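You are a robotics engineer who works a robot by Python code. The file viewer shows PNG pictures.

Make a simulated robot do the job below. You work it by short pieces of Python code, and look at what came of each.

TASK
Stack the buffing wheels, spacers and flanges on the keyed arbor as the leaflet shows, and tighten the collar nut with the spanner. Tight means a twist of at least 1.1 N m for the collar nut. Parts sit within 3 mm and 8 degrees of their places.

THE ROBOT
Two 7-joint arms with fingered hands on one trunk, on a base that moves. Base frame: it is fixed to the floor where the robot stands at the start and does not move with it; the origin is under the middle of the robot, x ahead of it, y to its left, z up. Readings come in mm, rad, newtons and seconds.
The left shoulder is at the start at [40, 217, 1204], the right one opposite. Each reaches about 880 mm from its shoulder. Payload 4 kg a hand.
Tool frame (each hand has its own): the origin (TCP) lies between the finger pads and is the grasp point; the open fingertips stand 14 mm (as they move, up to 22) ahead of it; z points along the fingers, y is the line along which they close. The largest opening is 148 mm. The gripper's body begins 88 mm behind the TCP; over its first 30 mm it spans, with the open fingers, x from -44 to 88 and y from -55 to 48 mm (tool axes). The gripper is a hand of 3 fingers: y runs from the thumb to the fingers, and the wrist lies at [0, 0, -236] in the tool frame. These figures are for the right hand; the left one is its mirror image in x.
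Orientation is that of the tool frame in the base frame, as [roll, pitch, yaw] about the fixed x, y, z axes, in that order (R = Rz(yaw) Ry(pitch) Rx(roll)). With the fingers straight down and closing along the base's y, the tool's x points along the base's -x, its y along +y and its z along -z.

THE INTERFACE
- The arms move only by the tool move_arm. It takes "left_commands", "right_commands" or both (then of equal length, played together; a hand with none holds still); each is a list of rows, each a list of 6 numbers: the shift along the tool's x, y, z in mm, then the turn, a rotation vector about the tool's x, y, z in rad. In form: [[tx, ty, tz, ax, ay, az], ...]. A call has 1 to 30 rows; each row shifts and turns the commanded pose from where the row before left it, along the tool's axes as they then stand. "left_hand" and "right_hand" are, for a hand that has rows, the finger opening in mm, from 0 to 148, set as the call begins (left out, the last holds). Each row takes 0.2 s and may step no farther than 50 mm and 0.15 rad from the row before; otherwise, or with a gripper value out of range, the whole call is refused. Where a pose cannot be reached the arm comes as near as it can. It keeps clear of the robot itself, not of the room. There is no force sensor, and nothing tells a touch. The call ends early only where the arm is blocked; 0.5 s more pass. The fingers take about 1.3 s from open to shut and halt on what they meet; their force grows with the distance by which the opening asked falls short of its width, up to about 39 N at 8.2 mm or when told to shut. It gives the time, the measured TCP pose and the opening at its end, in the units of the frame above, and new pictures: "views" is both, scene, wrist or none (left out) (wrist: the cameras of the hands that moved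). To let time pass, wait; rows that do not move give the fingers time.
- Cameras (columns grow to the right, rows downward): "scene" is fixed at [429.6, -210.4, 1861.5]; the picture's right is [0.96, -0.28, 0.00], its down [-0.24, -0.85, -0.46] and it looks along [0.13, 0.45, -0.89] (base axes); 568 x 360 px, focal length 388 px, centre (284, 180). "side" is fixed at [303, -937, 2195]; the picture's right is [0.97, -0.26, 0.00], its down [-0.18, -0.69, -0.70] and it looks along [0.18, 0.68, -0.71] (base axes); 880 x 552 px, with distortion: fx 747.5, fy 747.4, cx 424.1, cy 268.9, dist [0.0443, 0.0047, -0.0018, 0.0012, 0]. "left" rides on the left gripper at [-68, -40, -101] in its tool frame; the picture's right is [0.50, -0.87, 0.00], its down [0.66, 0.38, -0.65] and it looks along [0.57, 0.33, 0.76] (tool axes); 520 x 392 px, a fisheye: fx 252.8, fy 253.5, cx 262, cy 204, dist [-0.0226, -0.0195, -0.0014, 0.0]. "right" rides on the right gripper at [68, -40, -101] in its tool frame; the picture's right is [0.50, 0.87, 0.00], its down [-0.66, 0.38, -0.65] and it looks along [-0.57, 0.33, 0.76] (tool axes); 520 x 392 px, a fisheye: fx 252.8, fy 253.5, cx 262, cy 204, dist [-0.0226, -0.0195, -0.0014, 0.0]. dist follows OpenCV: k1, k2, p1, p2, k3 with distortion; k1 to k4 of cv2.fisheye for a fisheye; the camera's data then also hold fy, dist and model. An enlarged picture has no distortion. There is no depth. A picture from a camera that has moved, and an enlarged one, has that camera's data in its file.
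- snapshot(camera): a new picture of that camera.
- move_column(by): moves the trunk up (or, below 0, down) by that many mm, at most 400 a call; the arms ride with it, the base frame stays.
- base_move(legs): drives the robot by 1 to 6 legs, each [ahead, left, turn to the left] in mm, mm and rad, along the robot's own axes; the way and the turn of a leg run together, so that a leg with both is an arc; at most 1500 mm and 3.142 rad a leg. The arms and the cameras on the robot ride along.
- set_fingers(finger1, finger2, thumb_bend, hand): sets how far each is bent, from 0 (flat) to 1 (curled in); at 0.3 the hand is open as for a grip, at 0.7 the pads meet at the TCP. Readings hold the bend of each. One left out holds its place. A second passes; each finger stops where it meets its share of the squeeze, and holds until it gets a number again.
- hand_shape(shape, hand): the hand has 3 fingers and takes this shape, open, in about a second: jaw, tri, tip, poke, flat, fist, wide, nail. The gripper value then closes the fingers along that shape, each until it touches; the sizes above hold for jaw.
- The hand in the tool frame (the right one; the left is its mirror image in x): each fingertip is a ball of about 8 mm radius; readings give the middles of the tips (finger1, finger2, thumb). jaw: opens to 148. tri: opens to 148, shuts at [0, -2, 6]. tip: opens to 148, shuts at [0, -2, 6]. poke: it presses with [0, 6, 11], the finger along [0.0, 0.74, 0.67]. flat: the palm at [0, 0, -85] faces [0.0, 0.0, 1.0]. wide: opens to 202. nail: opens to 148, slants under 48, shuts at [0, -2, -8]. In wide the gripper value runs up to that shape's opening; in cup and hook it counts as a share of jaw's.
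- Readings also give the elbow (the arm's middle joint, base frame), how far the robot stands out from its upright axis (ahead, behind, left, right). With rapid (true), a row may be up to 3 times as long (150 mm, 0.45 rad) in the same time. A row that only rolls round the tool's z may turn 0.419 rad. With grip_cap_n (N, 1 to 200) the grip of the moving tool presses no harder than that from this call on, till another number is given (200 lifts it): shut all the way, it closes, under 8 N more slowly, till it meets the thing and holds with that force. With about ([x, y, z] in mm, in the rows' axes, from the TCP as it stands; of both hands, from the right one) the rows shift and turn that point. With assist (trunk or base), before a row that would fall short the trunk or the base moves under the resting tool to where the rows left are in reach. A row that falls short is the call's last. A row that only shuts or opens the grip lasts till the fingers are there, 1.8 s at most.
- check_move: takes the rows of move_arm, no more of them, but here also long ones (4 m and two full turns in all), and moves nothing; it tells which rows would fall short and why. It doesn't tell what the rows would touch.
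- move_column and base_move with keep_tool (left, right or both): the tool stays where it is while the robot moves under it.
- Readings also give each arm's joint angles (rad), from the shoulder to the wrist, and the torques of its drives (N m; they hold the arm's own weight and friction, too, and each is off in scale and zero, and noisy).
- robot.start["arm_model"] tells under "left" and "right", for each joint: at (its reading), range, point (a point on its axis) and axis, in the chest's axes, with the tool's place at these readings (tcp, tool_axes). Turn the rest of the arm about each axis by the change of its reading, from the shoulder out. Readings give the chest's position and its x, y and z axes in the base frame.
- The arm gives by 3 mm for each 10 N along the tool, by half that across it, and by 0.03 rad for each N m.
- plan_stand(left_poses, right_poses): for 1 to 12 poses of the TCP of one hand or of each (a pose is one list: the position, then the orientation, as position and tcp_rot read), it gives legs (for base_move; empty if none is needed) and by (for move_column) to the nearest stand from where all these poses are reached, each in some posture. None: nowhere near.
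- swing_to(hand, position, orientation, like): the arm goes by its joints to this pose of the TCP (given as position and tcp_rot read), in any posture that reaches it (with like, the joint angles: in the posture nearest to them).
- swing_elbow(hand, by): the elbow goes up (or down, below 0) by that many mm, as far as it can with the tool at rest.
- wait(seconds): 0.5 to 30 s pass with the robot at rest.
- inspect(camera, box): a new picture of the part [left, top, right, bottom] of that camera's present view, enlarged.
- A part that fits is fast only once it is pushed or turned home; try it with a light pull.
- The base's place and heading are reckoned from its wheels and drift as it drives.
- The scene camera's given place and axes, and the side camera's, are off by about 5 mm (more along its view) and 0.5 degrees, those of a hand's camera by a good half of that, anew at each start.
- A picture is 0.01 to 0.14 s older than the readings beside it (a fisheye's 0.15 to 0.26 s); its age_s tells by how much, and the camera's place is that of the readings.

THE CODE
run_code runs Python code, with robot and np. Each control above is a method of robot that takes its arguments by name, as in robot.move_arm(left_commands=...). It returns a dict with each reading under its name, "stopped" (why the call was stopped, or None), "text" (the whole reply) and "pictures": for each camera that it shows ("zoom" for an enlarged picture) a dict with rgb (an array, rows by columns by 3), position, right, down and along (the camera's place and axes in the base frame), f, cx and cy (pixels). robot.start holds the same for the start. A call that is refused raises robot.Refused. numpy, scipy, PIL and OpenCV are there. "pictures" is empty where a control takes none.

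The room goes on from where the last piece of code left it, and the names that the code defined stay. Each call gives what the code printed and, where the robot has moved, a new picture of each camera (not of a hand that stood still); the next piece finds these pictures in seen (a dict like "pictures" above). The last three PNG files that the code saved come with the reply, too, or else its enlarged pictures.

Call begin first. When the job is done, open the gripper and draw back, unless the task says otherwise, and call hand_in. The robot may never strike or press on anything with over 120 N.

Request:
begin()

```text
The code runs in /workdir/runs/start0.
time: 0.0
left_position: [323.3, 453.5, 1211.4]
left_tcp_rot: [-3.14, -0.002, -3.141]
left_grip_width: 147.9
left_shape: jaw
left_bend: [0.3, 0.3, 0.3]
left_fingertips: [[-70.9, 41.2, 5.8], [70.7, 40.9, 5.6], [0.4, -81.9, 6.0]]
left_joint angles: [0.091, 2.152, 0.176, 1.852, -1.607, 2.016, -1.909]
left_joint torques: [4.85, 12.26, 5.09, -2.56, 0.06, -0.21, -0.31]
left_elbow: [51.4, 518.6, 1409.6]
right_position: [313.6, 7.6, 1240.9]
right_tcp_rot: [-3.141, -0.002, -3.14]
right_grip_width: 148.1
right_shape: jaw
right_bend: [0.3, 0.3, 0.3]
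right_fingertips: [[70.4, 41.0, 6.1], [-71.3, 41.3, 6.7], [-0.4, -81.7, 6.0]]
right_joint angles: [2.246, 0.23, -1.422, 1.836, -1.536, 2.037, 2.581]
right_joint torques: [12.3, 1.09, 4.35, -3.11, 0.05, -0.07, 0.05]
right_elbow: [321.4, -271.0, 1434.8]
trunk travel left (down, up): [-375.0, 131.0]
robot x, y, heading: [2.6, 3.3, 0.001]
stands out: [418.0, 276.0, 599.0, 324.0]
chest position: [3.0, 1.9, 1204.1]
chest axes: [[1.0, 0.0, -0.0031], [0.0, 1.0, -0.0018], [0.0031, 0.0018, 1.0]]
at 0 s; pictures: scene, right, left, side
```

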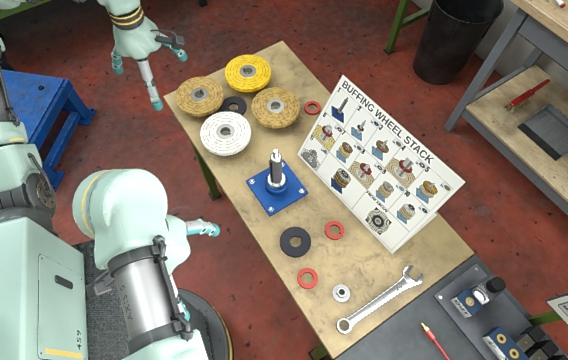

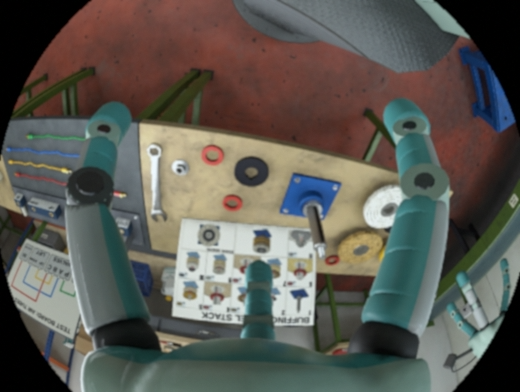

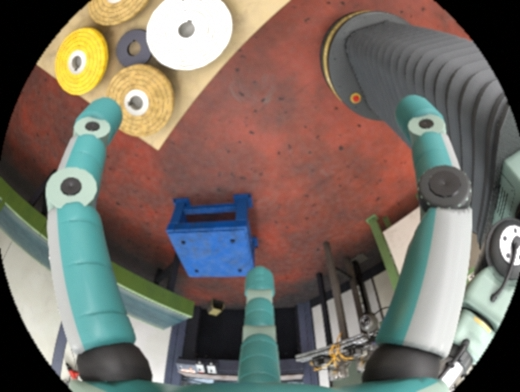

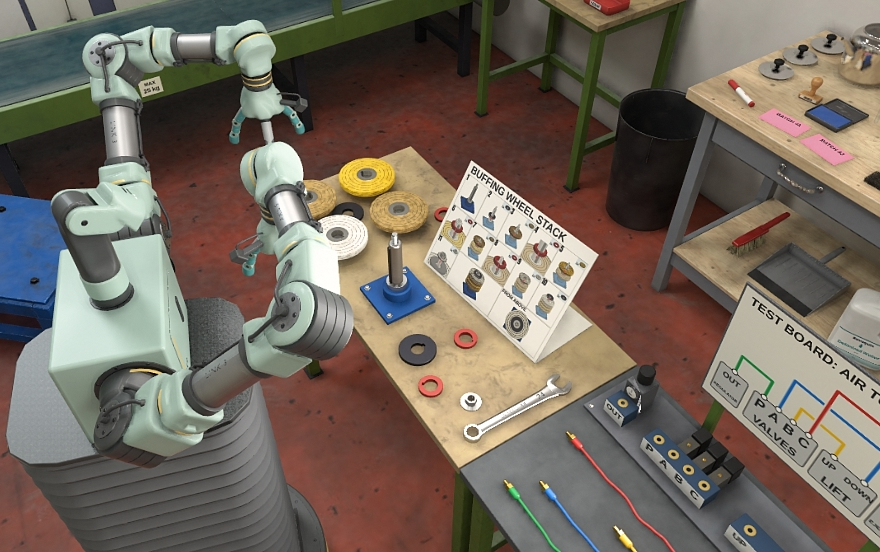

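```python
from PIL import Image
import json
def save(p,name,scale=1):
    im=Image.fromarray(p['rgb'] if isinstance(p,dict) else p)
    if scale!=1: im=im.resize((int(im.width*scale),int(im.height*scale)),Image.LANCZOS)
    im.save(name)
r=robot.inspect(camera='side',box=[420,150,610,370]); save(r['pictures']['zoom'],'a.png'); print(r['text'])
r=robot.inspect(camera='scene',box=[290,65,475,260]); save(r['pictures']['zoom'],'b.png')
r=robot.inspect(camera='right',box=[165,210,325,335]); save(r['pictures']['zoom'],'c.png')
print(robot.start.keys())
print({k:v for k,v in r['pictures']['zoom'].items() if k!='rgb'})
```

```text
2.50 times; it has an f, cx and cy of its own
dict_keys(['stopped', 'text', 'time', 'left_position', 'left_tcp_rot', 'left_grip_width', 'left_shape', 'left_bend', 'left_fingertips', 'left_joint angles', 'left_joint torques', 'left_elbow', 'right_position', 'right_tcp_rot', 'right_grip_width', 'right_shape', 'right_bend', 'right_fingertips', 'right_joint angles', 'right_joint torques', 'right_elbow', 'trunk travel left (down, up)', 'robot x, y, heading', 'stands out', 'chest position', 'chest axes', 'pictures', 'arm_model'])
{'position': array([ 245.5,  -32.2, 1341.9]), 'right': array([-0.4995,  0.8663,  0.0021]), 'down': array([0.6573, 0.3775, 0.6523]), 'along': array([ 0.5643,  0.3272, -0.758 ]), 'f': 703.1, 'cx': 319.9, 'cy': 36.0, 'age_s': 0.23}
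at 0 s; pictures: a.png, b.png, c.png
```

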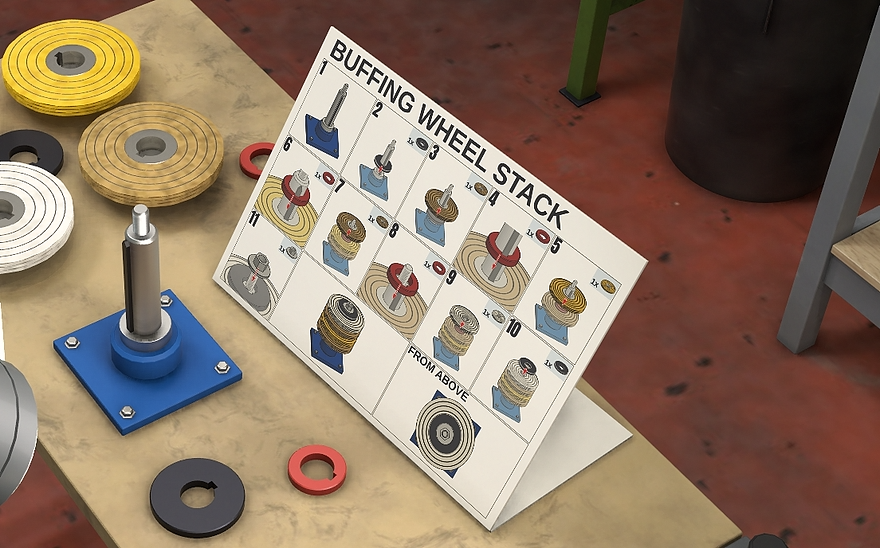

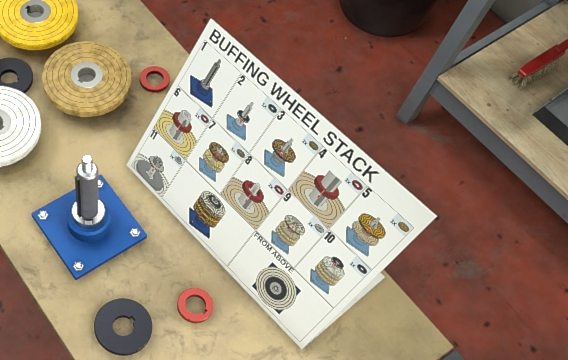

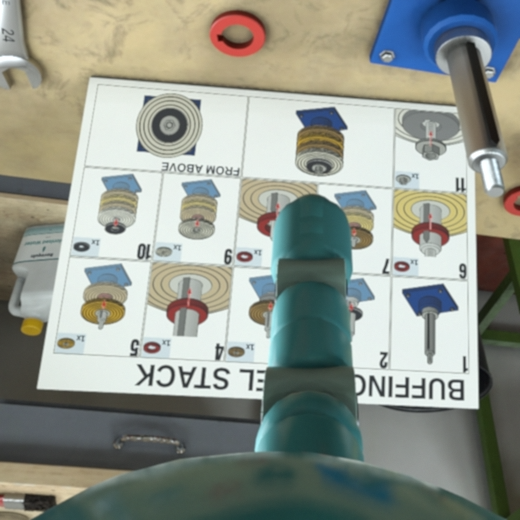

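```python
r=robot.inspect(camera='side',box=[440,170,530,270]); save(r['pictures']['zoom'],'a.png'); print(r['text'])
r=robot.inspect(camera='side',box=[490,210,600,320]); save(r['pictures']['zoom'],'b.png')
r=robot.inspect(camera='side',box=[420,220,550,350]); save(r['pictures']['zoom'],'c.png')
print(robot.start['arm_model'])
for k,p in robot.start['pictures'].items(): print(k,{a:b for a,b in p.items() if a!='rgb'})
```

```text
5.49 times; it has an f, cx and cy of its own
{'left': {'at': [0.09111, 2.15286, 0.1768, 1.85232, -1.60762, 2.01586, -1.90904], 'range': [[-1.15192, 2.96706], [-0.40143, 2.56563], [-2.56563, 2.56563], [0.03491, 2.51327], [-2.86234, 2.86234], [-2.86234, 2.86234], [-3.00197, 3.00197]], 'point': [[36.3, 144.2, 1.2], [36.3, 214.4, 1.3], [30.6, 305.8, 61.5], [46.5, 516.2, 208.9], [136.8, 510.6, 233.6], [314.9, 449.2, 248.1], [315.2, 449.3, 193.1]], 'axis': [[0.0, -1.0, -0.0018], [0.9956, -0.0002, 0.094], [0.0517, -0.8344, -0.5488], [0.2523, 0.5426, -0.8012], [-0.9426, 0.325, -0.0768], [-0.2902, 0.8155, 0.5007], [-0.0052, -0.0025, 1.0]], 'slides': [False, False, False, False, False, False, False], 'tcp': [316.1, 449.8, 12.4], 'tool_axes': [[-1.0, -0.0003, -0.0052], [-0.0003, 1.0, 0.0025], [0.0052, 0.0025, -1.0]]}, 'right': {'at': [2.24589, 0.23021, -1.42175, 1.83696, -1.53659, 2.0368, 2.58082], 'range': [[-1.15192, 2.96706], [-0.40143, 2.56563], [-2.56563, 2.56563], [0.03491, 2.51327], [-2.86234, 2.86234], [-2.86234, 2.86234], [-3.00197, 3.00197]], 'point': [[36.3, -148.6, 0.7], [36.3, -218.7, 0.5], [119.4, -243.9, 67.4], [315.7, -273.6, 231.3], [327.7, -184.7, 259.0], [305.1, 2.1, 275.8], [305.3, 2.2, 220.8]], 'axis': [[0.0, -1.0, -0.0018], [0.6274, 0.0014, -0.7787], [0.7581, -0.2293, 0.6104], [-0.6468, -0.1459, 0.7485], [-0.1197, 0.9888, 0.0893], [-0.7309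, 0.4627, -0.5018], [0.0041, 0.0031, -1.0]], 'slides': [False, False, False, False, False, False, False], 'tcp': [306.0, 2.8, 40.2], 'tool_axes': [[-1.0, 0.0008, -0.0041], [0.0007, 1.0, 0.0031], [0.0041, 0.0031, -1.0]]}}
scene {'position': array([ 429.6, -210.4, 1861.5]), 'right': array([ 0.9611, -0.2763,  0.    ]), 'down': array([-0.2447, -0.851 , -0.4646]), 'along': array([ 0.1284,  0.4465, -0.8855]), 'f': 387.9, 'cx': 284.0, 'cy': 180.0, 'age_s': 0.065}
right {'position': array([ 245.5,  -32.2, 1341.9]), 'right': array([-0.4995,  0.8663,  0.0021]), 'down': array([0.6573, 0.3775, 0.6523]), 'along': array([ 0.5643,  0.3272, -0.758 ]), 'f': 252.8, 'cx': 262.0, 'cy': 204.0, 'fy': 253.5, 'dist': array([-0.0226, -0.0195, -0.0014,  0.    ]), 'model': 'fisheye', 'age_s': 0.23}
left {'position': array([ 392.6,  415.7, 1311.5]), 'right': array([-0.4998, -0.8661, -0.0012]), 'down': array([-0.6556,  0.3774,  0.654 ]), 'along': array([-0.566 ,  0.3277, -0.7565]), 'f': 252.8, 'cx': 262.0, 'cy': 204.0, 'fy': 253.5, 'dist': array([-0.0226, -0.0195, -0.0014,  0.    ]), 'model': 'fisheye', 'age_s': 0.188}
side {'position': array([ 303., -937., 2195.]), 'right': array([ 0.9663, -0.2573,  0.    ]), 'down': array([-0.1836, -0.6894, -0.7007]), 'along': array([ 0.1803,  0.6772, -0.7134]), 'f': 747.5, 'cx': 424.1, 'cy': 268.9, 'fy': 747.4, 'dist': array([ 0.0443,  0.0047, -0.0018,  0.0012,  0.    ]), 'model': 'radial', 'age_s': 0.057}
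at 0 s; pictures: a.png, b.png, c.png
```

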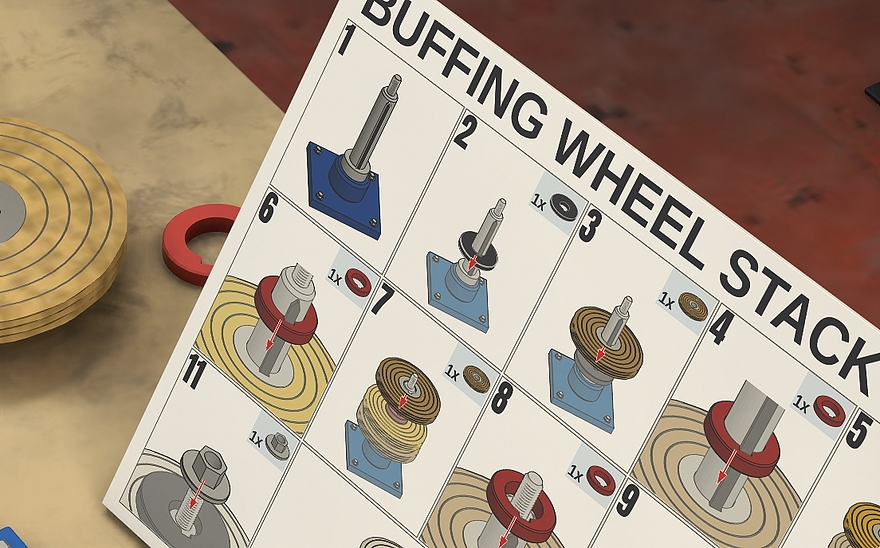

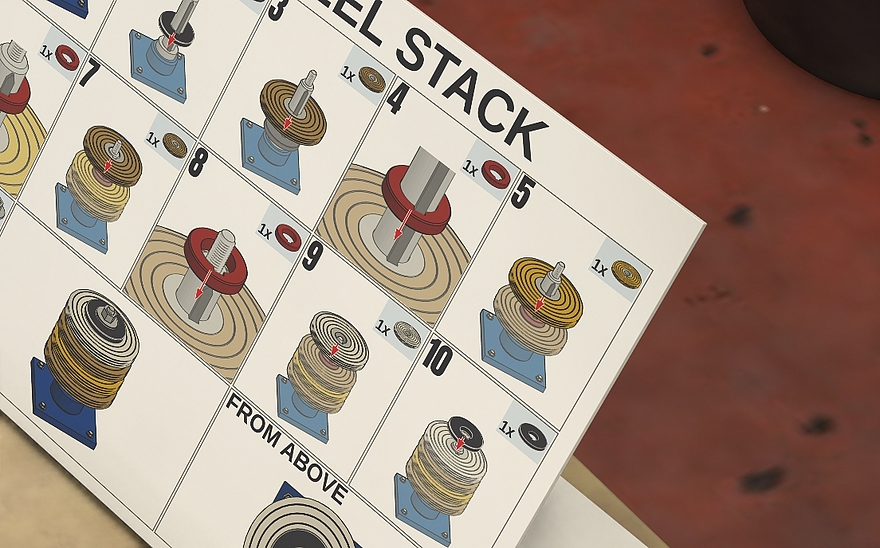

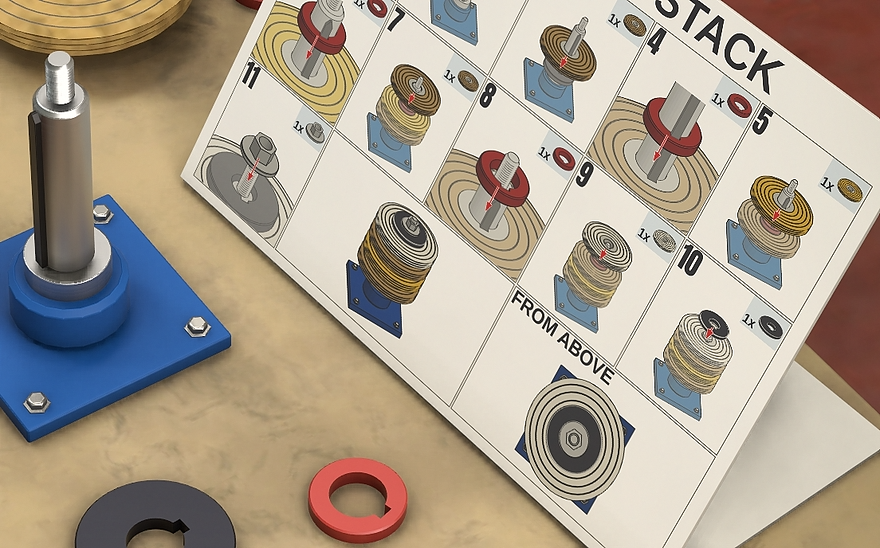

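```python
r=robot.inspect(camera='scene',box=[165,45,325,165]); save(r['pictures']['zoom'],'a.png',2); print(r['text']); Z1=r['pictures']['zoom']
r=robot.inspect(camera='side',box=[380,310,580,460]); save(r['pictures']['zoom'],'b.png'); Z2=r['pictures']['zoom']
r=robot.inspect(camera='side',box=[300,150,460,330]); save(r['pictures']['zoom'],'c.png'); Z3=r['pictures']['zoom']
```

```text
3.00 times; it has an f, cx and cy of its own
at 0 s; pictures: a.png, b.png, c.png
```

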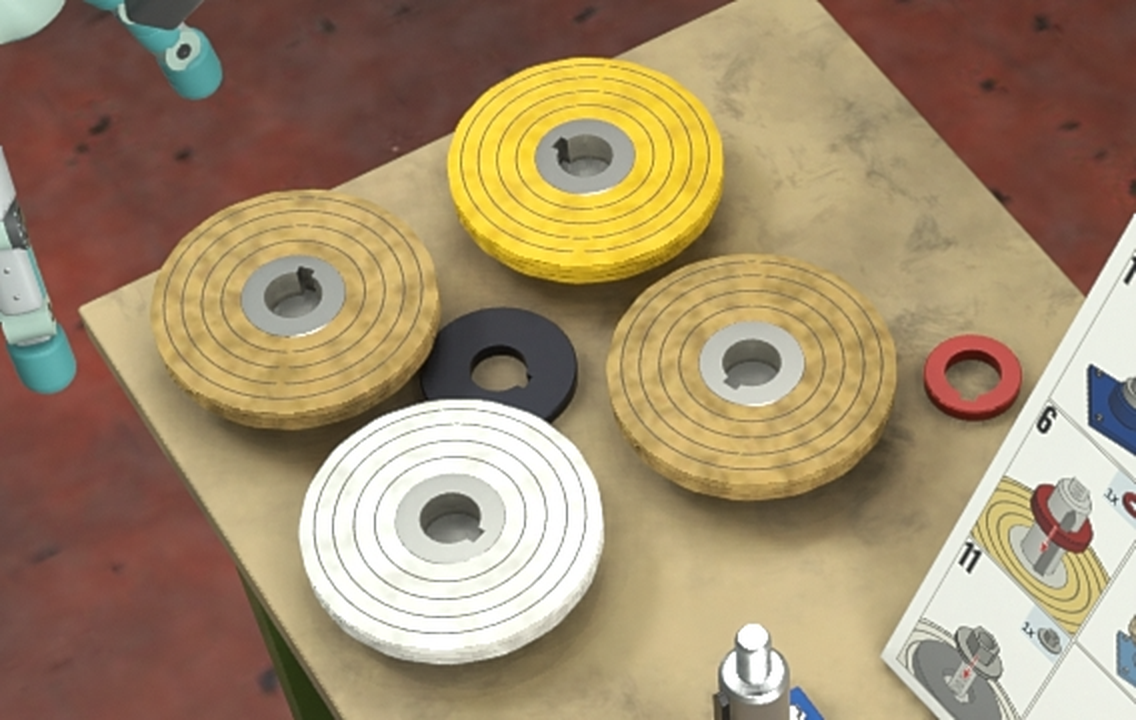

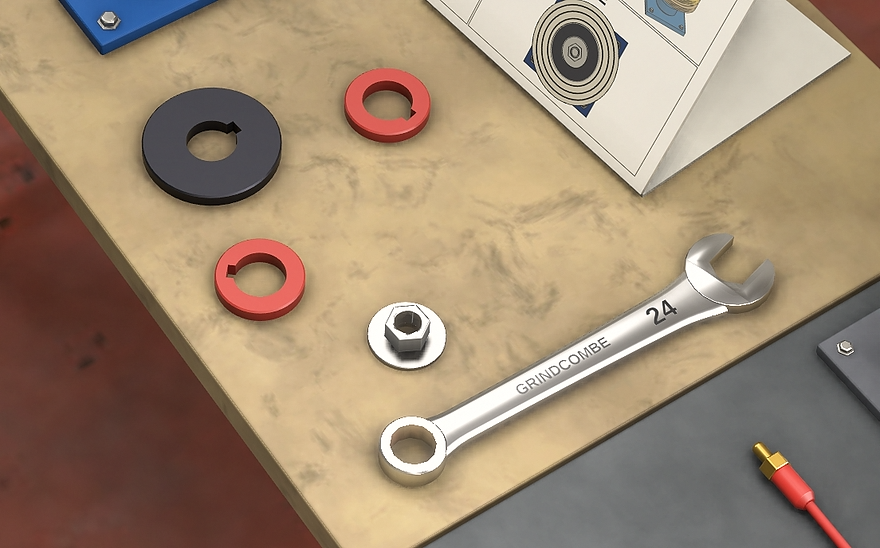

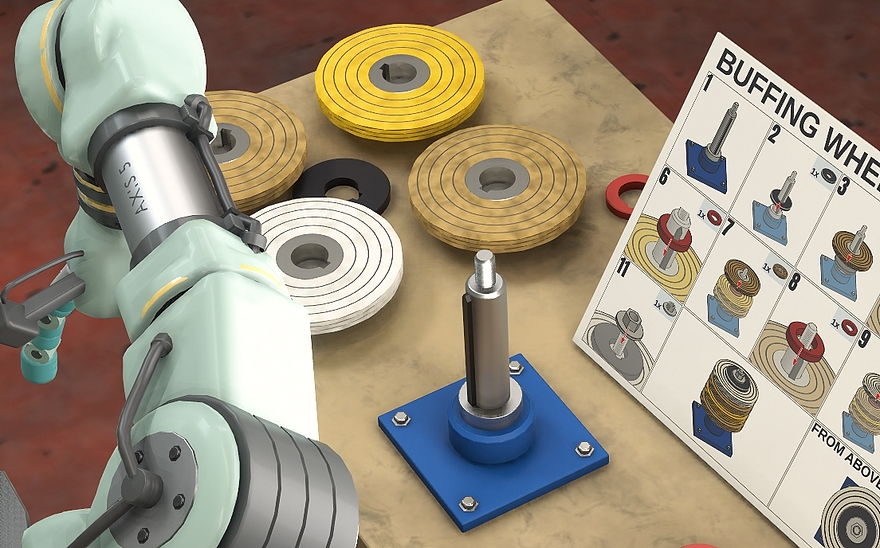

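```python
import cv2
from scipy.spatial.transform import Rotation as Rot
from scipy.optimize import least_squares
np.set_printoptions(precision=3,suppress=True,linewidth=160)
def camR(p): 
    M=np.array([p['right'],p['down'],p['along']],float)
    U,_,Vt=np.linalg.svd(M); return U@Vt
def Kof(p): return np.array([[p['f'],0,p['cx']],[0,p.get('fy',p['f']),p['cy']],[0,0,1.]])
def ray(p,u,v):
    m=p.get('model')
    pt=np.array([[[u,v]]],float)
    if m=='fisheye': n=cv2.fisheye.undistortPoints(pt,Kof(p),np.array(p['dist'],float))[0,0]
    elif m=='radial': n=cv2.undistortPoints(pt,Kof(p),np.array(p['dist'],float))[0,0]
    else: n=np.array([(u-p['cx'])/p['f'],(v-p['cy'])/p.get('fy',p['f'])])
    d=camR(p).T@np.array([n[0],n[1],1.]); return np.array(p['position'],float),d/np.linalg.norm(d)
def proj(p,X):
    X=np.atleast_2d(np.array(X,float)); Xc=(X-np.array(p['position']))@camR(p).T
    m=p.get('model')
    if m=='fisheye':
        r=np.hypot(Xc[:,0],Xc[:,1]); th=np.arctan2(r,Xc[:,2]); k=p['dist']
        td=th*(1+k[0]*th**2+k[1]*th**4+k[2]*th**6+k[3]*th**8)
        s=td/np.maximum(r,1e-9)
        return np.c_[p['f']*s*Xc[:,0]+p['cx'],p['fy']*s*Xc[:,1]+p['cy']]
    if m=='radial':
        return cv2.projectPoints(Xc[:,None,:],np.zeros(3),np.zeros(3),Kof(p),np.array(p['dist'],float))[0][:,0]
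    return np.c_[p['f']*Xc[:,0]/Xc[:,2]+p['cx'],p.get('fy',p['f'])*Xc[:,1]/Xc[:,2]+p['cy']]
def onz(p,u,v,z):
    o,d=ray(p,u,v); return o+d*(z-o[2])/d[2]
def tri(*obs):
    A=np.zeros((3,3));b=np.zeros(3);rs=[ray(*o) for o in obs]
    for o,d in rs:
        M=np.eye(3)-np.outer(d,d);A+=M;b+=M@o
    X=np.linalg.solve(A,b)
    return X,[round(float(np.linalg.norm(np.cross(X-o,d))),1) for o,d in rs]
S0=robot.start['pictures']
print(Z1['rgb'].shape,Z2['rgb'].shape)
print('arbor top',tri((Z1,752/2,636/2),(Z3,484,256)))
print('yellow',tri((Z1,585/2,155/2),(Z3,399,72)))
print('brown R',tri((Z1,752/2,362/2),(Z3,497,178)))
print('white',tri((Z1,450/2,518/2),(Z3,309,256)))
print('flange1',tri((Z1,499/2,367/2),(Z3,342,190)))
print('table corner',tri((S0['scene'],281,41),(S0['side'],411,147)))
print('flange2',tri((S0['scene'],295.5,241),(Z2,212,140),(S0['right'],252,171)))
print('sp a',tri((S0['scene'],334,230),(Z2,388,100),(S0['right'],233,201)))
print('sp b',tri((S0['scene'],307.5,278),(Z2,260,274),(S0['right'],212,155)))
print('nut',tri((S0['scene'],341,292),(Z2,407,321),(S0['right'],180,167)))
print('ring',tri((S0['scene'],344,325),(Z2,413,444),(S0['right'],155,150)))
print('leaflet top',tri((S0['scene'],343,74),(S0['side'],471,161)),tri((S0['scene'],466,182),(S0['side'],599,253)))
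print('leaflet bot',tri((S0['scene'],297,152),(S0['side'],424,262)),tri((S0['scene'],391,253),(S0['side'],535,362)))
```

```text
(360, 568, 3) (548, 880, 3)
arbor top (array([ 556.312,  292.395, 1031.814]), [3.8, 3.8])
yellow (array([571.461, 709.155, 885.746]), [2.8, 2.8])
brown R (array([625.146, 552.44 , 875.7  ]), [3.8, 3.8])
white (array([448.692, 500.392, 872.022]), [2.8, 2.8])
flange1 (array([496.605, 616.594, 837.406]), [3.1, 3.1])
table corner (array([736.91 , 874.302, 826.97 ]), [6.9, 6.9])
flange2 (array([563.083, 123.323, 811.689]), [3.8, 7.7, 4.4])
sp a (array([681.176, 127.134, 806.254]), [5.2, 10.2, 5.5])
sp b (array([564.656,  13.504, 816.565]), [5.0, 7.0, 2.3])
nut (array([638.725, -45.675, 816.771]), [5.2, 9.8, 5.0])
ring (array([ 618.729, -125.005,  815.741]), [5.9, 7.4, 1.7])
leaflet top (array([ 787.89 ,  452.003, 1074.493]), [3.7, 3.7]) (array([ 948.144,   67.226, 1079.159]), [7.8, 7.8])
leaflet bot (array([656.087, 409.003, 802.906]), [4.9, 4.9]) (array([812.82 ,  16.306, 813.183]), [8.4, 8.4])
at 0 s; pictures: none, as the robot has not moved
```

```python
sc=S0['scene']; sd=S0['side']
zt=808
for nm,(u,v) in dict(FL=(164,95),FR=(333,358),BL=(281,41),BR=(476,254)).items(): print(nm,onz(sc,u,v,zt))
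for nm,(u,v) in dict(FR=(459,470),BL=(411,147),BR=(636,363)).items(): print(nm,onz(sd,u,v,zt))
print('wheel dia',np.linalg.norm(onz(Z1,300/2,525/2,860)-onz(Z1,604/2,525/2,860)))
print('wheel dia',np.linalg.norm(onz(Z1,607/2,368/2,860)-onz(Z1,896/2,368/2,860)))
print('flange dia',np.linalg.norm(onz(Z2,142,142,816)-onz(Z2,282,142,816)))
print('spacer dia',np.linalg.norm(onz(Z2,215,276,816)-onz(Z2,305,276,816)), 'bore',np.linalg.norm(onz(Z2,234,276,816)-onz(Z2,286,276,816)))
print('spanner',onz(Z2,413,444,816),onz(Z2,735,268,816))
print('plate',[onz(Z3,u,v,818) for u,v in [(378,417),(462,525),(608,456),(521,354)]])
print('sp c',onz(Z1,973/2,374/2,816),'brownL',onz(Z1,293/2,296/2,860))
for k in ['scene','side']:
    r=robot.snapshot(camera=k); save(r['pictures'][k],k+'.png',2 if k=='scene' else 1.5)
```

```text
FL [274.595 755.43  808.   ]
FR [ 561.449 -190.179  808.   ]
BL [735.285 893.781 808.   ]
BR [1032.415  -50.999  808.   ]
FR [ 573.632 -198.475  808.   ]
BL [750.192 900.146 808.   ]
BR [1046.987  -40.384  808.   ]
wheel dia 157.88333030145196
wheel dia 155.9940365480754
flange dia 89.48878575930324
spacer dia 55.1289649333249 bore 31.852290850362884
spanner [ 626.276 -123.27   816.   ] [854.943 -54.954 816.   ]
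plate [array([477.621, 350.085, 818.   ]), array([518.554, 218.137, 818.   ]), array([649.806, 259.273, 818.   ]), array([609.588, 390.774, 818.   ])]
sp c [750.196 556.447 816.   ] brownL [394.072 678.557 860.   ]
at 0 s; pictures: scene.png, side.png
```

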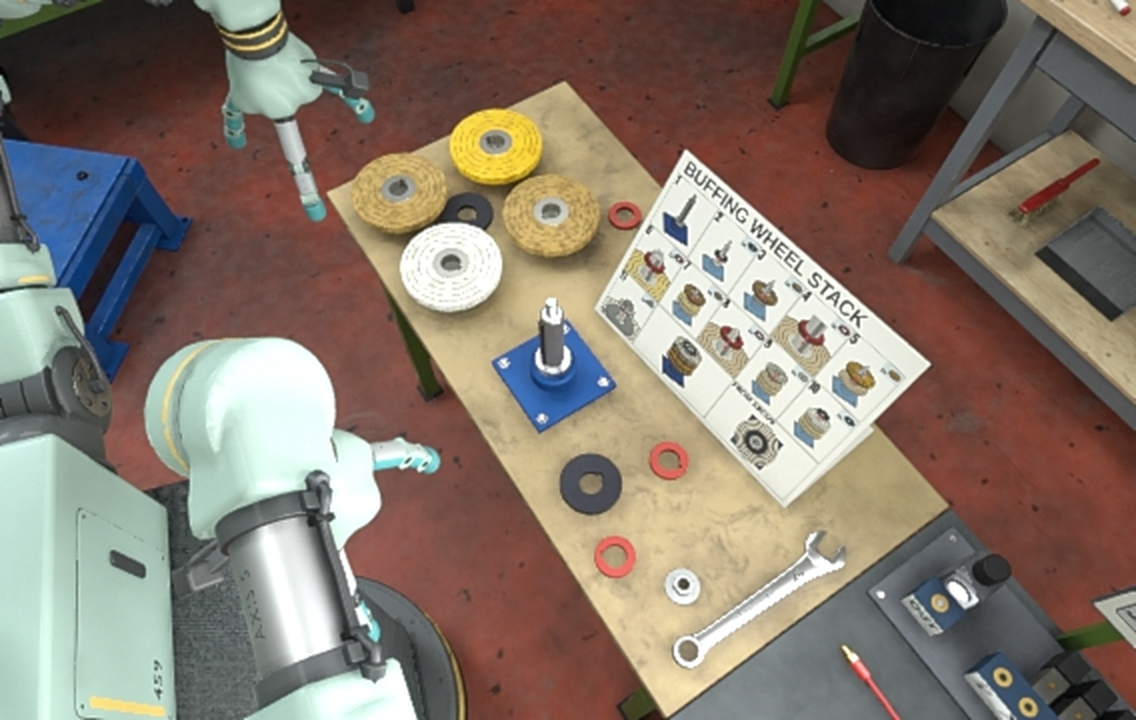

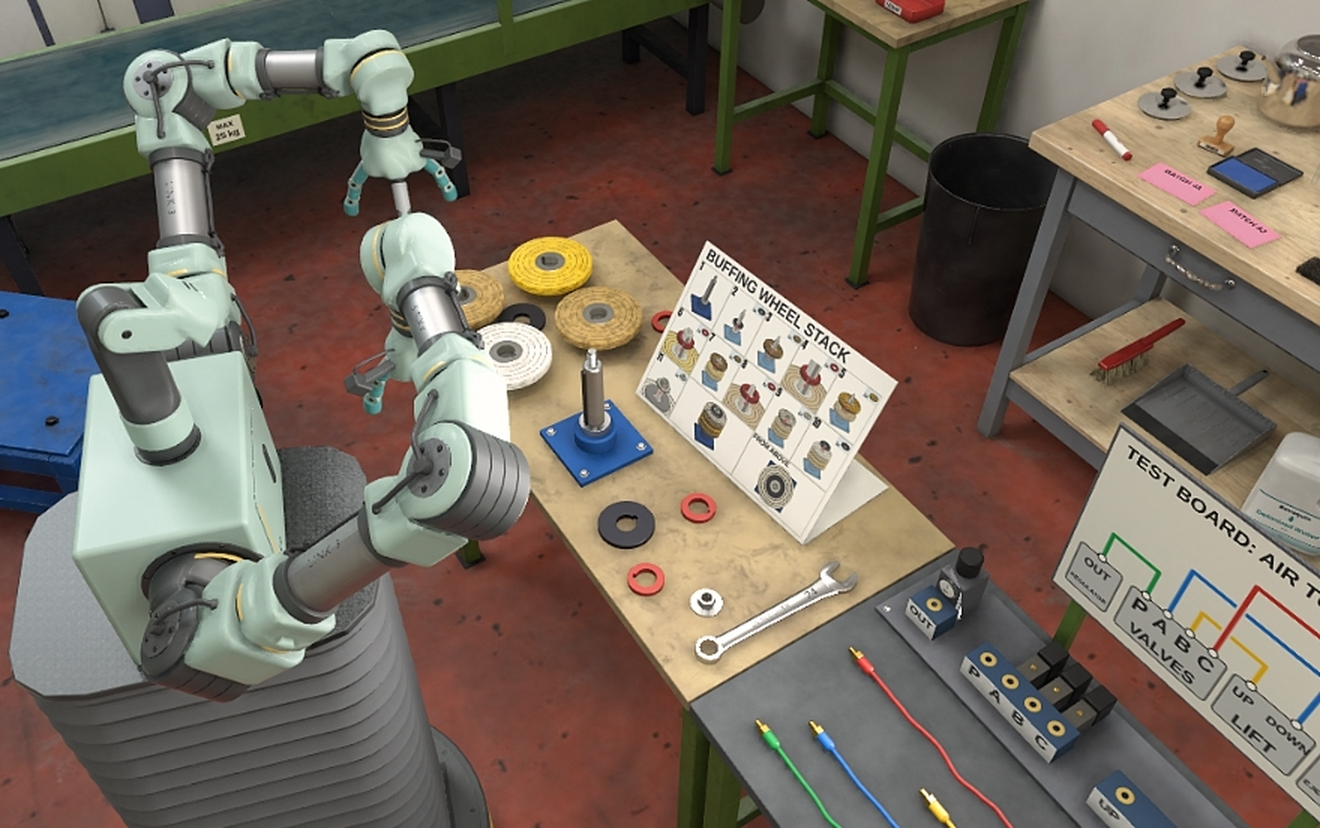

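```python
import time
dn=lambda yaw:[np.pi,0,yaw]
try:
    r=robot.plan_stand(left_poses=[[560,300,950]+dn(np.pi),[750,556,815]+dn(np.pi),[571,709,860]+dn(np.pi),[394,678,860]+dn(np.pi),[560,300,1100]+dn(np.pi)],
                   right_poses=[[560,300,950]+dn(np.pi),[681,127,815]+dn(np.pi),[740,-90,815]+dn(np.pi),[560,300,1100]+dn(np.pi)])
    print(r['text'])
except Exception as e: print(e)
r=robot.base_move(legs=[[0,0,0.294],[160,126,0]])
print(r['text']); LAST=r
```

```text
legs: [[225.0, 150.0, 0.0]]
by: -200.0
time: 3.5
left_position: [296.1, 696.0, 1211.0]
left_tcp_rot: [-3.14, -0.002, -2.853]
left_grip_width: 147.9
left_shape: jaw
left_bend: [0.3, 0.3, 0.3]
left_fingertips: [[-70.9, 41.2, 5.8], [70.7, 40.9, 5.6], [0.4, -81.9, 6.0]]
left_joint angles: [0.091, 2.154, 0.176, 1.85, -1.607, 2.016, -1.911]
left_joint torques: [4.06, 11.66, 4.75, -2.64, 0.02, -0.31, -0.33]
left_elbow: [16.0, 678.7, 1412.9]
right_position: [414.3, 264.4, 1240.3]
right_tcp_rot: [-3.141, -0.003, -2.852]
right_grip_width: 148.1
right_shape: jaw
right_bend: [0.3, 0.3, 0.3]
right_fingertips: [[70.4, 41.0, 6.1], [-71.3, 41.3, 6.7], [-0.4, -81.7, 6.0]]
right_joint angles: [2.246, 0.23, -1.422, 1.836, -1.536, 2.039, 2.58]
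right_joint torques: [10.96, 0.75, 3.85, -3.37, -0.05, 0.0, 0.03]
right_elbow: [500.6, 0.4, 1437.4]
trunk travel left (down, up): [-375.0, 131.0]
robot x, y, heading: [113.4, 162.9, 0.29]
stands out: [418.0, 276.0, 598.0, 325.0]
chest position: [119.4, 171.0, 1203.0]
chest axes: [[0.9581, 0.2863, -0.0025], [-0.2863, 0.9581, -0.0012], [0.002, 0.0019, 1.0]]
at 4 s; pictures: scene, right, left, side
```

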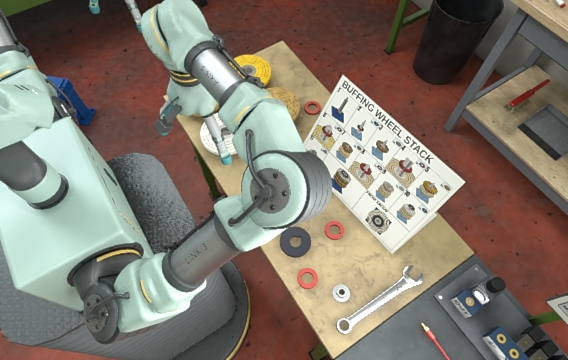

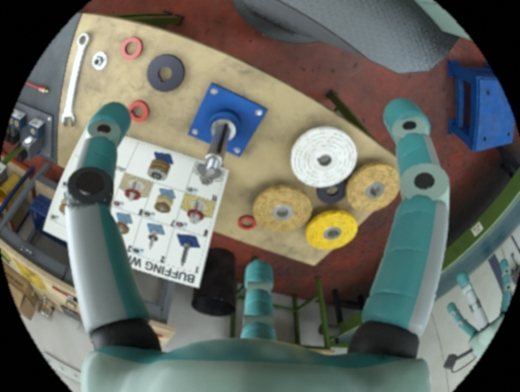

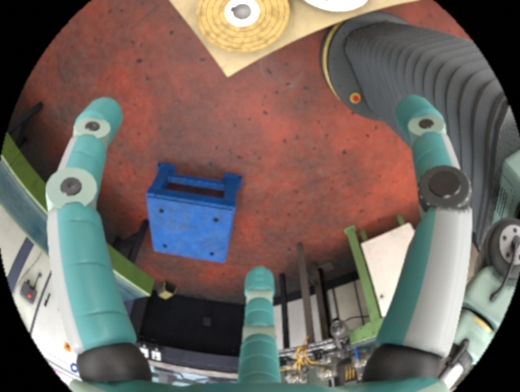

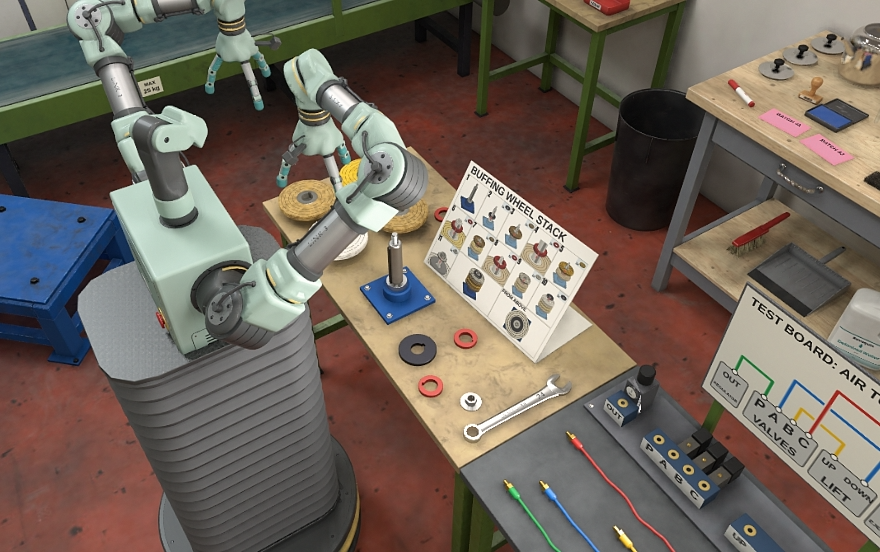

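```python
D0=np.diag([-1.,1,-1])
def Rz(a): return Rot.from_euler('z',a).as_matrix()
def Rdown(psi): return Rz(psi)@D0
def yawof(R): return np.arctan2(-R[0,1],R[1,1])
def meas(h,r=None):
    r=r or LAST
    return np.array(r[h+'_position'],float),Rot.from_euler('xyz',r[h+'_tcp_rot']).as_matrix()
CMD={h:meas(h) for h in ['left','right']}
def mkrows(p0,R0,p1,R1,step=40,astep=0.12,turn=None):
    # straight line; turn = explicit yaw change (may exceed pi)
    if turn is None:
        turn=yawof(R1)-yawof(R0); turn=(turn+np.pi)%(2*np.pi)-np.pi
    rest=Rot.from_matrix((Rz(turn)@R0).T@R1).as_rotvec()
    n=int(max(1,np.ceil(np.linalg.norm(p1-p0)/step),np.ceil((abs(turn)+np.linalg.norm(rest))/astep)))
    rows=[];pp,Rp=p0,R0
    for i in range(1,n+1):
        s=i/n;p=p0+(p1-p0)*s;R=Rz(turn*s)@R0@Rot.from_rotvec(rest*s).as_matrix()
        rows.append([float(x) for x in np.r_[Rp.T@(p-pp),Rot.from_matrix(Rp.T@R).as_rotvec()]]);pp,Rp=p,R
    return rows
def apply_rows(p,R,rows):
    for w in rows:
        p=p+R@np.array(w[:3]);R=R@Rot.from_rotvec(w[3:]).as_matrix()
    return p,R
def do(h,rows,grip=None,**kw):
    global LAST
    for i in range(0,len(rows),30):
        a={h+'_commands':rows[i:i+30]}
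        if grip is not None and i==0: a[h+'_hand']=grip
        r=robot.move_arm(**a,**kw);LAST=r
        CMD[h]=apply_rows(*CMD[h],rows[i:i+30])
        if r['stopped']:
            print('STOPPED',r['stopped']);CMD[h]=meas(h);raise RuntimeError('stopped: '+r['text'])
    return r
def go(h,p,R=None,step=40,astep=0.12,turn=None,grip=None,**kw):
    if R is None: R=CMD[h][1]
    elif np.ndim(R)==0: R=Rdown(R)
    return do(h,mkrows(*CMD[h],np.array(p,float),R,step,astep,turn),grip,**kw)
def chk(h,*wps):
    p,R=CMD[h];rows=[]
    for q,psi in wps:
        R1=Rdown(psi) if np.ndim(psi)==0 else psi
        rows+=mkrows(p,R,np.array(q,float),R1,step=150,astep=0.5);p,R=np.array(q,float),R1
    t=robot.check_move(**{h+'_commands':rows})['text'];return t
def st(h):
    p,R=meas(h);pc,Rc=CMD[h]
    print(h,'p',p,'yaw %.1f'%np.degrees(yawof(R)),'err',p-pc,'rot err(deg)',np.degrees(Rot.from_matrix(R@Rc.T).as_rotvec()),'grip',LAST[h+'_grip_width'],'q',LAST[h+'_joint angles'],'chest z',LAST['chest position'][2])
print(chk('right',([520,0,1150],0.29),([520,0,1000],0.29)))
```

```text
every row is in reach
right fingertips at the last pose, as now bent (base frame): [[440.0, 18.0, 996.0], [576.0, 59.0, 996.0], [543.0, -79.0, 996.0]]
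at 4 s; pictures: scene, side
```

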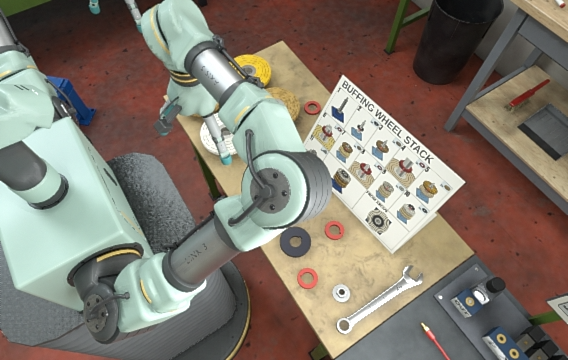

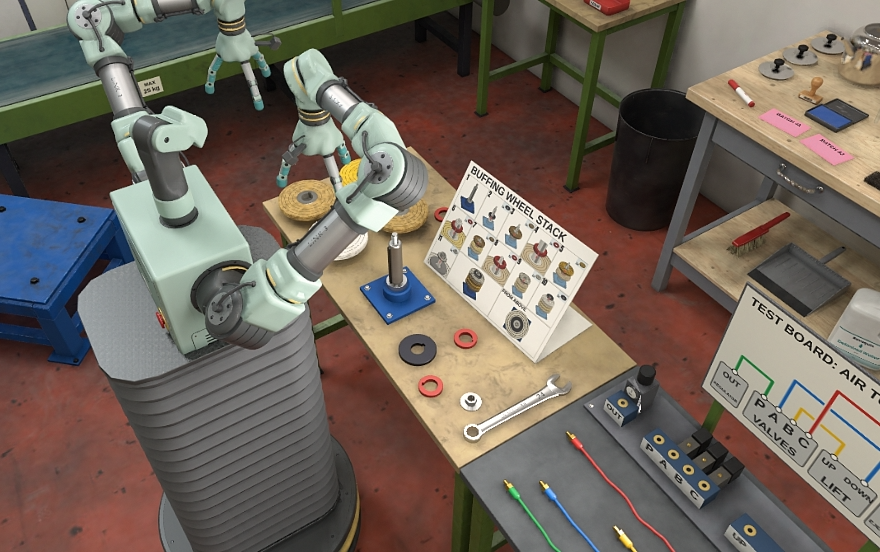

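```python
go('right',[520,20,1180],0.29); st('right')
go('right',[540,20,980],0.29); st('right')
print(LAST['text'])
r=robot.inspect(camera='right',box=[112,20,412,320]); z=r['pictures']['zoom']; save(z,'a.png',2); print(r['text'],z['rgb'].shape,{k:v for k,v in z.items() if k!='rgb'})
```

```text
right p [ 519.7   17.2 1183.1] yaw 16.6 err [-0.3 -2.8  3.1] rot err(deg) [-0.169  0.248 -0.023] grip 148.1 q [2.269, 0.976, -1.67, 2.131, -1.759, 2.206, 1.986] chest z 1203.0
right p [539.1  16.7 983.5] yaw 16.6 err [-0.9 -3.3  3.5] rot err(deg) [-0.169  0.248 -0.023] grip 148.1 q [1.806, 1.047, -1.801, 2.314, -2.053, 1.777, 2.269] chest z 1202.7
time: 8.0
left_position: [296.4, 696.0, 1212.7]
left_tcp_rot: [-3.14, -0.002, -2.851]
left_grip_width: 147.9
left_shape: jaw
left_bend: [0.3, 0.3, 0.3]
left_fingertips: [[-70.9, 41.2, 5.8], [70.7, 40.9, 5.6], [0.4, -81.9, 6.0]]
left_joint angles: [0.091, 2.154, 0.175, 1.848, -1.607, 2.018, -1.915]
left_joint torques: [5.16, 11.78, 5.23, -2.21, 0.01, -0.17, -0.29]
left_elbow: [16.8, 681.8, 1412.6]
right_position: [539.1, 16.7, 983.5]
right_tcp_rot: [-3.14, -0.005, -2.852]
right_grip_width: 148.1
right_shape: jaw
right_bend: [0.3, 0.3, 0.3]
right_fingertips: [[70.4, 41.0, 6.1], [-71.3, 41.3, 6.7], [-0.4, -81.7, 6.0]]
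right_joint angles: [1.806, 1.047, -1.801, 2.314, -2.053, 1.777, 2.269]
right_joint torques: [10.18, -2.14, 4.82, 0.08, -0.04, -0.11, 0.11]
right_elbow: [498.8, -257.9, 1247.8]
right joints allow a turn about the tool's z of: [1.396, -5.411]
trunk travel left (down, up): [-375.0, 131.0]
robot x, y, heading: [113.4, 162.9, 0.29]
stands out: [445.0, 276.0, 596.0, 586.0]
chest position: [118.9, 171.1, 1202.7]
chest axes: [[0.9581, 0.2863, -0.003], [-0.2863, 0.9581, -0.0004], [0.0028, 0.0012, 1.0]]
1.10 times; it has an f, cx and cy of its own (520, 520, 3) {'position': array([ 485.4,  -37.5, 1085.3]), 'right': array([-0.726,  0.688, -0.001]), 'down': array([0.522, 0.551, 0.65 ]), 'along': array([ 0.448,  0.472, -0.76 ]), 'f': 277.3, 'cx': 259.8, 'cy': 337.6, 'age_s': 0.206}
at 8 s; pictures: scene, right, side, a.png
```

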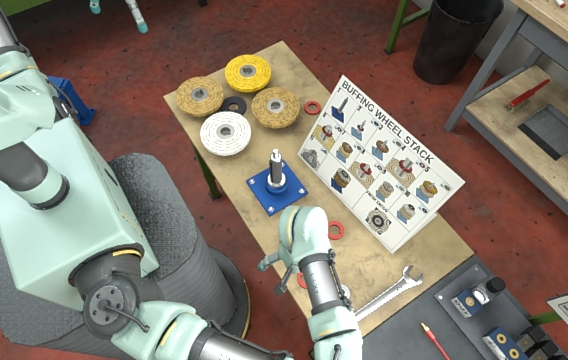

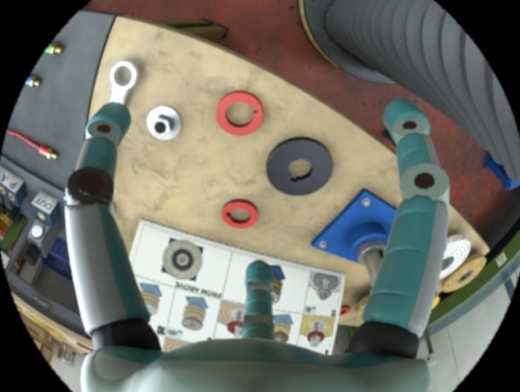

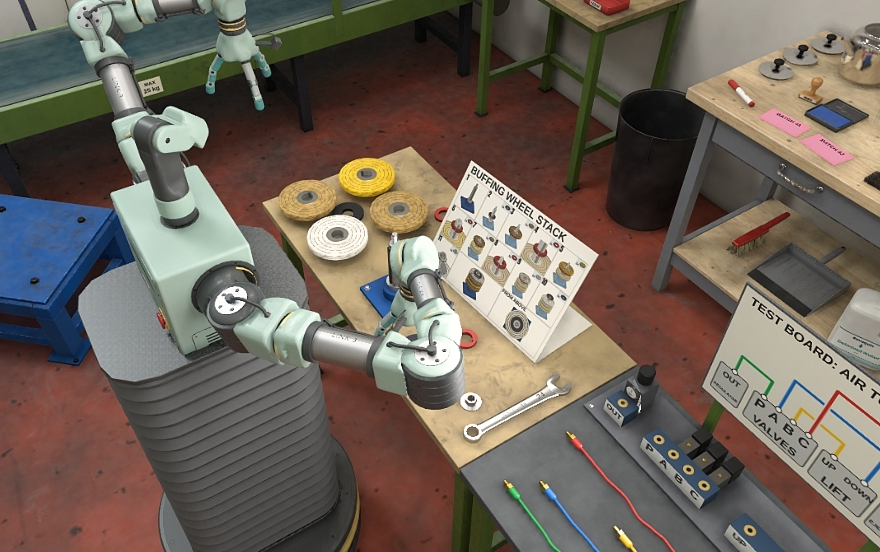

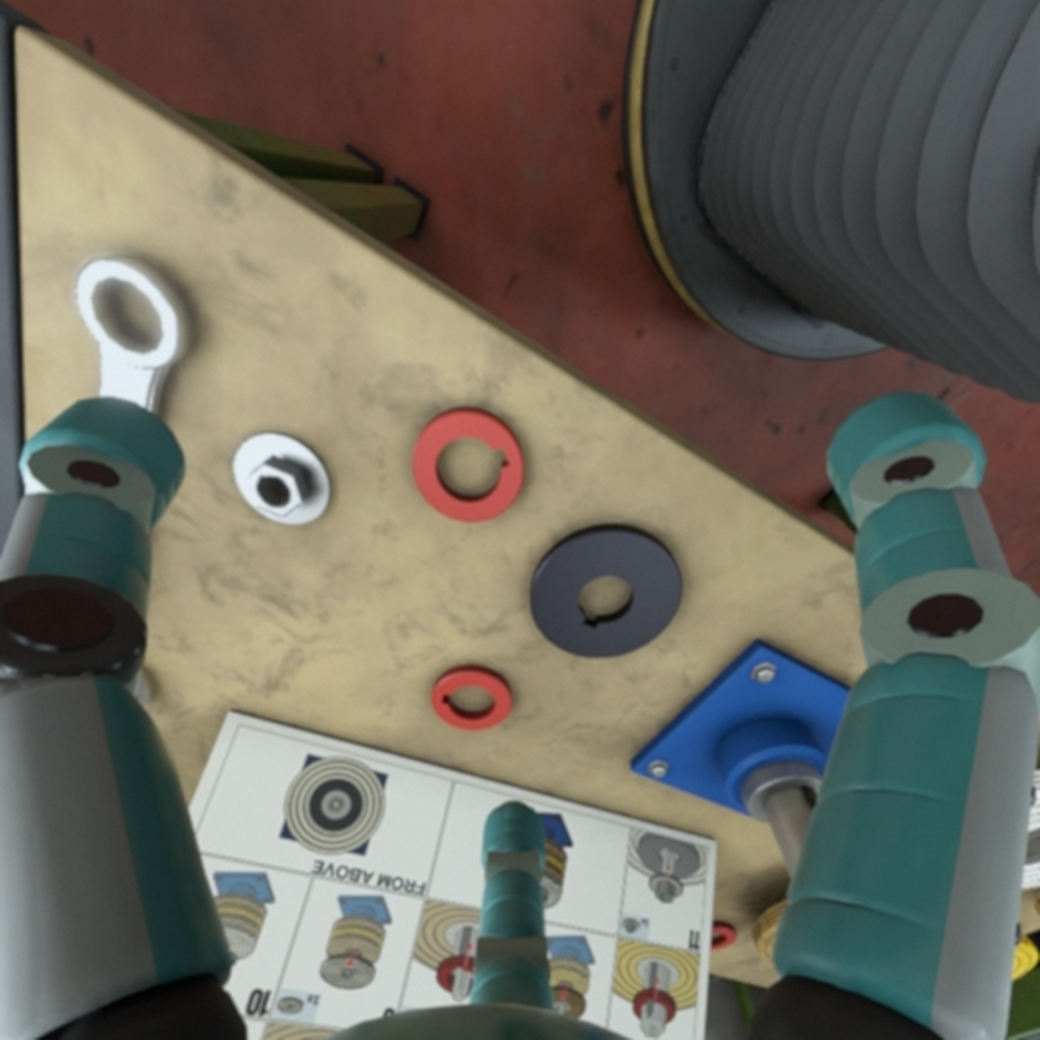

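```python
def snap(h): return robot.snapshot(camera=h)['pictures'][h]
def zoomat(cam,X,rad,P=None,minhalf=22):
    P=P or snap(cam)
    X=np.array(X,float);d=X-P['position'];d/=np.linalg.norm(d)
    a=np.cross(d,[0.3,0.5,0.8]);a/=np.linalg.norm(a);b=np.cross(d,a)
    t=np.linspace(0,2*np.pi,16,endpoint=False)
    uv=proj(P,X+rad*(np.outer(np.cos(t),a)+np.outer(np.sin(t),b)))
    c=(uv.max(0)+uv.min(0))/2;hf=max(minhalf,(uv.max(0)-uv.min(0)).max()/2)
    H,W=P['rgb'].shape[:2]
    box=[int(max(0,c[0]-hf)),int(max(0,c[1]-hf)),int(min(W,c[0]+hf)),int(min(H,c[1]+hf))]
    if box[2]-box[0]<16 or box[3]-box[1]<16: return None
    return robot.inspect(camera=cam,box=box)['pictures']['zoom']
def sheet(ims,name,cols=4,sz=320):
    ims=[i['rgb'] if isinstance(i,dict) else i for i in ims if i is not None]
    rows=(len(ims)+cols-1)//cols
    S=Image.new('RGB',(cols*sz,rows*sz))
    for k,i in enumerate(ims):
        im=Image.fromarray(i);s=sz/max(im.size);im=im.resize((int(im.width*s),int(im.height*s)),Image.LANCZOS);S.paste(im,((k%cols)*sz,(k//cols)*sz))
    S.save(name)
CMD['right']=meas('right')
OBJ=dict(fl2=([563,123,816],58),spa=([681,127,816],42),spb=([565,13,816],42))
VR=[]
def view(h,objs,store):
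    robot.wait(seconds=0.5)
    global LAST
    LAST=robot.wait(seconds=0.5)
    P=snap(h);v=dict(P=P,pose=meas(h),z={})
    for k,(X,rad) in objs.items():
        try: v['z'][k]=zoomat(h,X,rad,P)
        except Exception as e: print(k,e)
    store.append(v);return v
view('right',OBJ,VR)
for p,psi in [([590,70,920],-0.7),([600,70,900],0.29),([600,70,930],1.2)]:
    go('right',p,psi);view('right',OBJ,VR);st('right')
sheet([v['z'][k] for k in OBJ for v in VR],'a.png')
```

```text
right p [591.9  71.6 919.3] yaw -40.1 err [ 1.9  1.6 -0.7] rot err(deg) [-0.011 -0.066  0.023] grip 148.1 q [1.237, 0.857, -1.285, 2.075, -2.468, 2.098, 3.021] chest z 1203.4
right p [601.1  73.2 900. ] yaw 16.4 err [1.1 3.2 0. ] rot err(deg) [-0.094 -0.207 -0.253] grip 148.1 q [1.326, 0.86, -1.468, 2.026, -2.367, 1.902, 2.124] chest z 1203.4
right p [600.3  72.1 929.6] yaw 68.6 err [ 0.3  2.1 -0.4] rot err(deg) [ 0.074 -0.127 -0.138] grip 148.1 q [1.497, 0.873, -1.595, 2.046, -2.238, 1.836, 1.26] chest z 1203.4
at 19 s; pictures: scene, right, side, a.png
```

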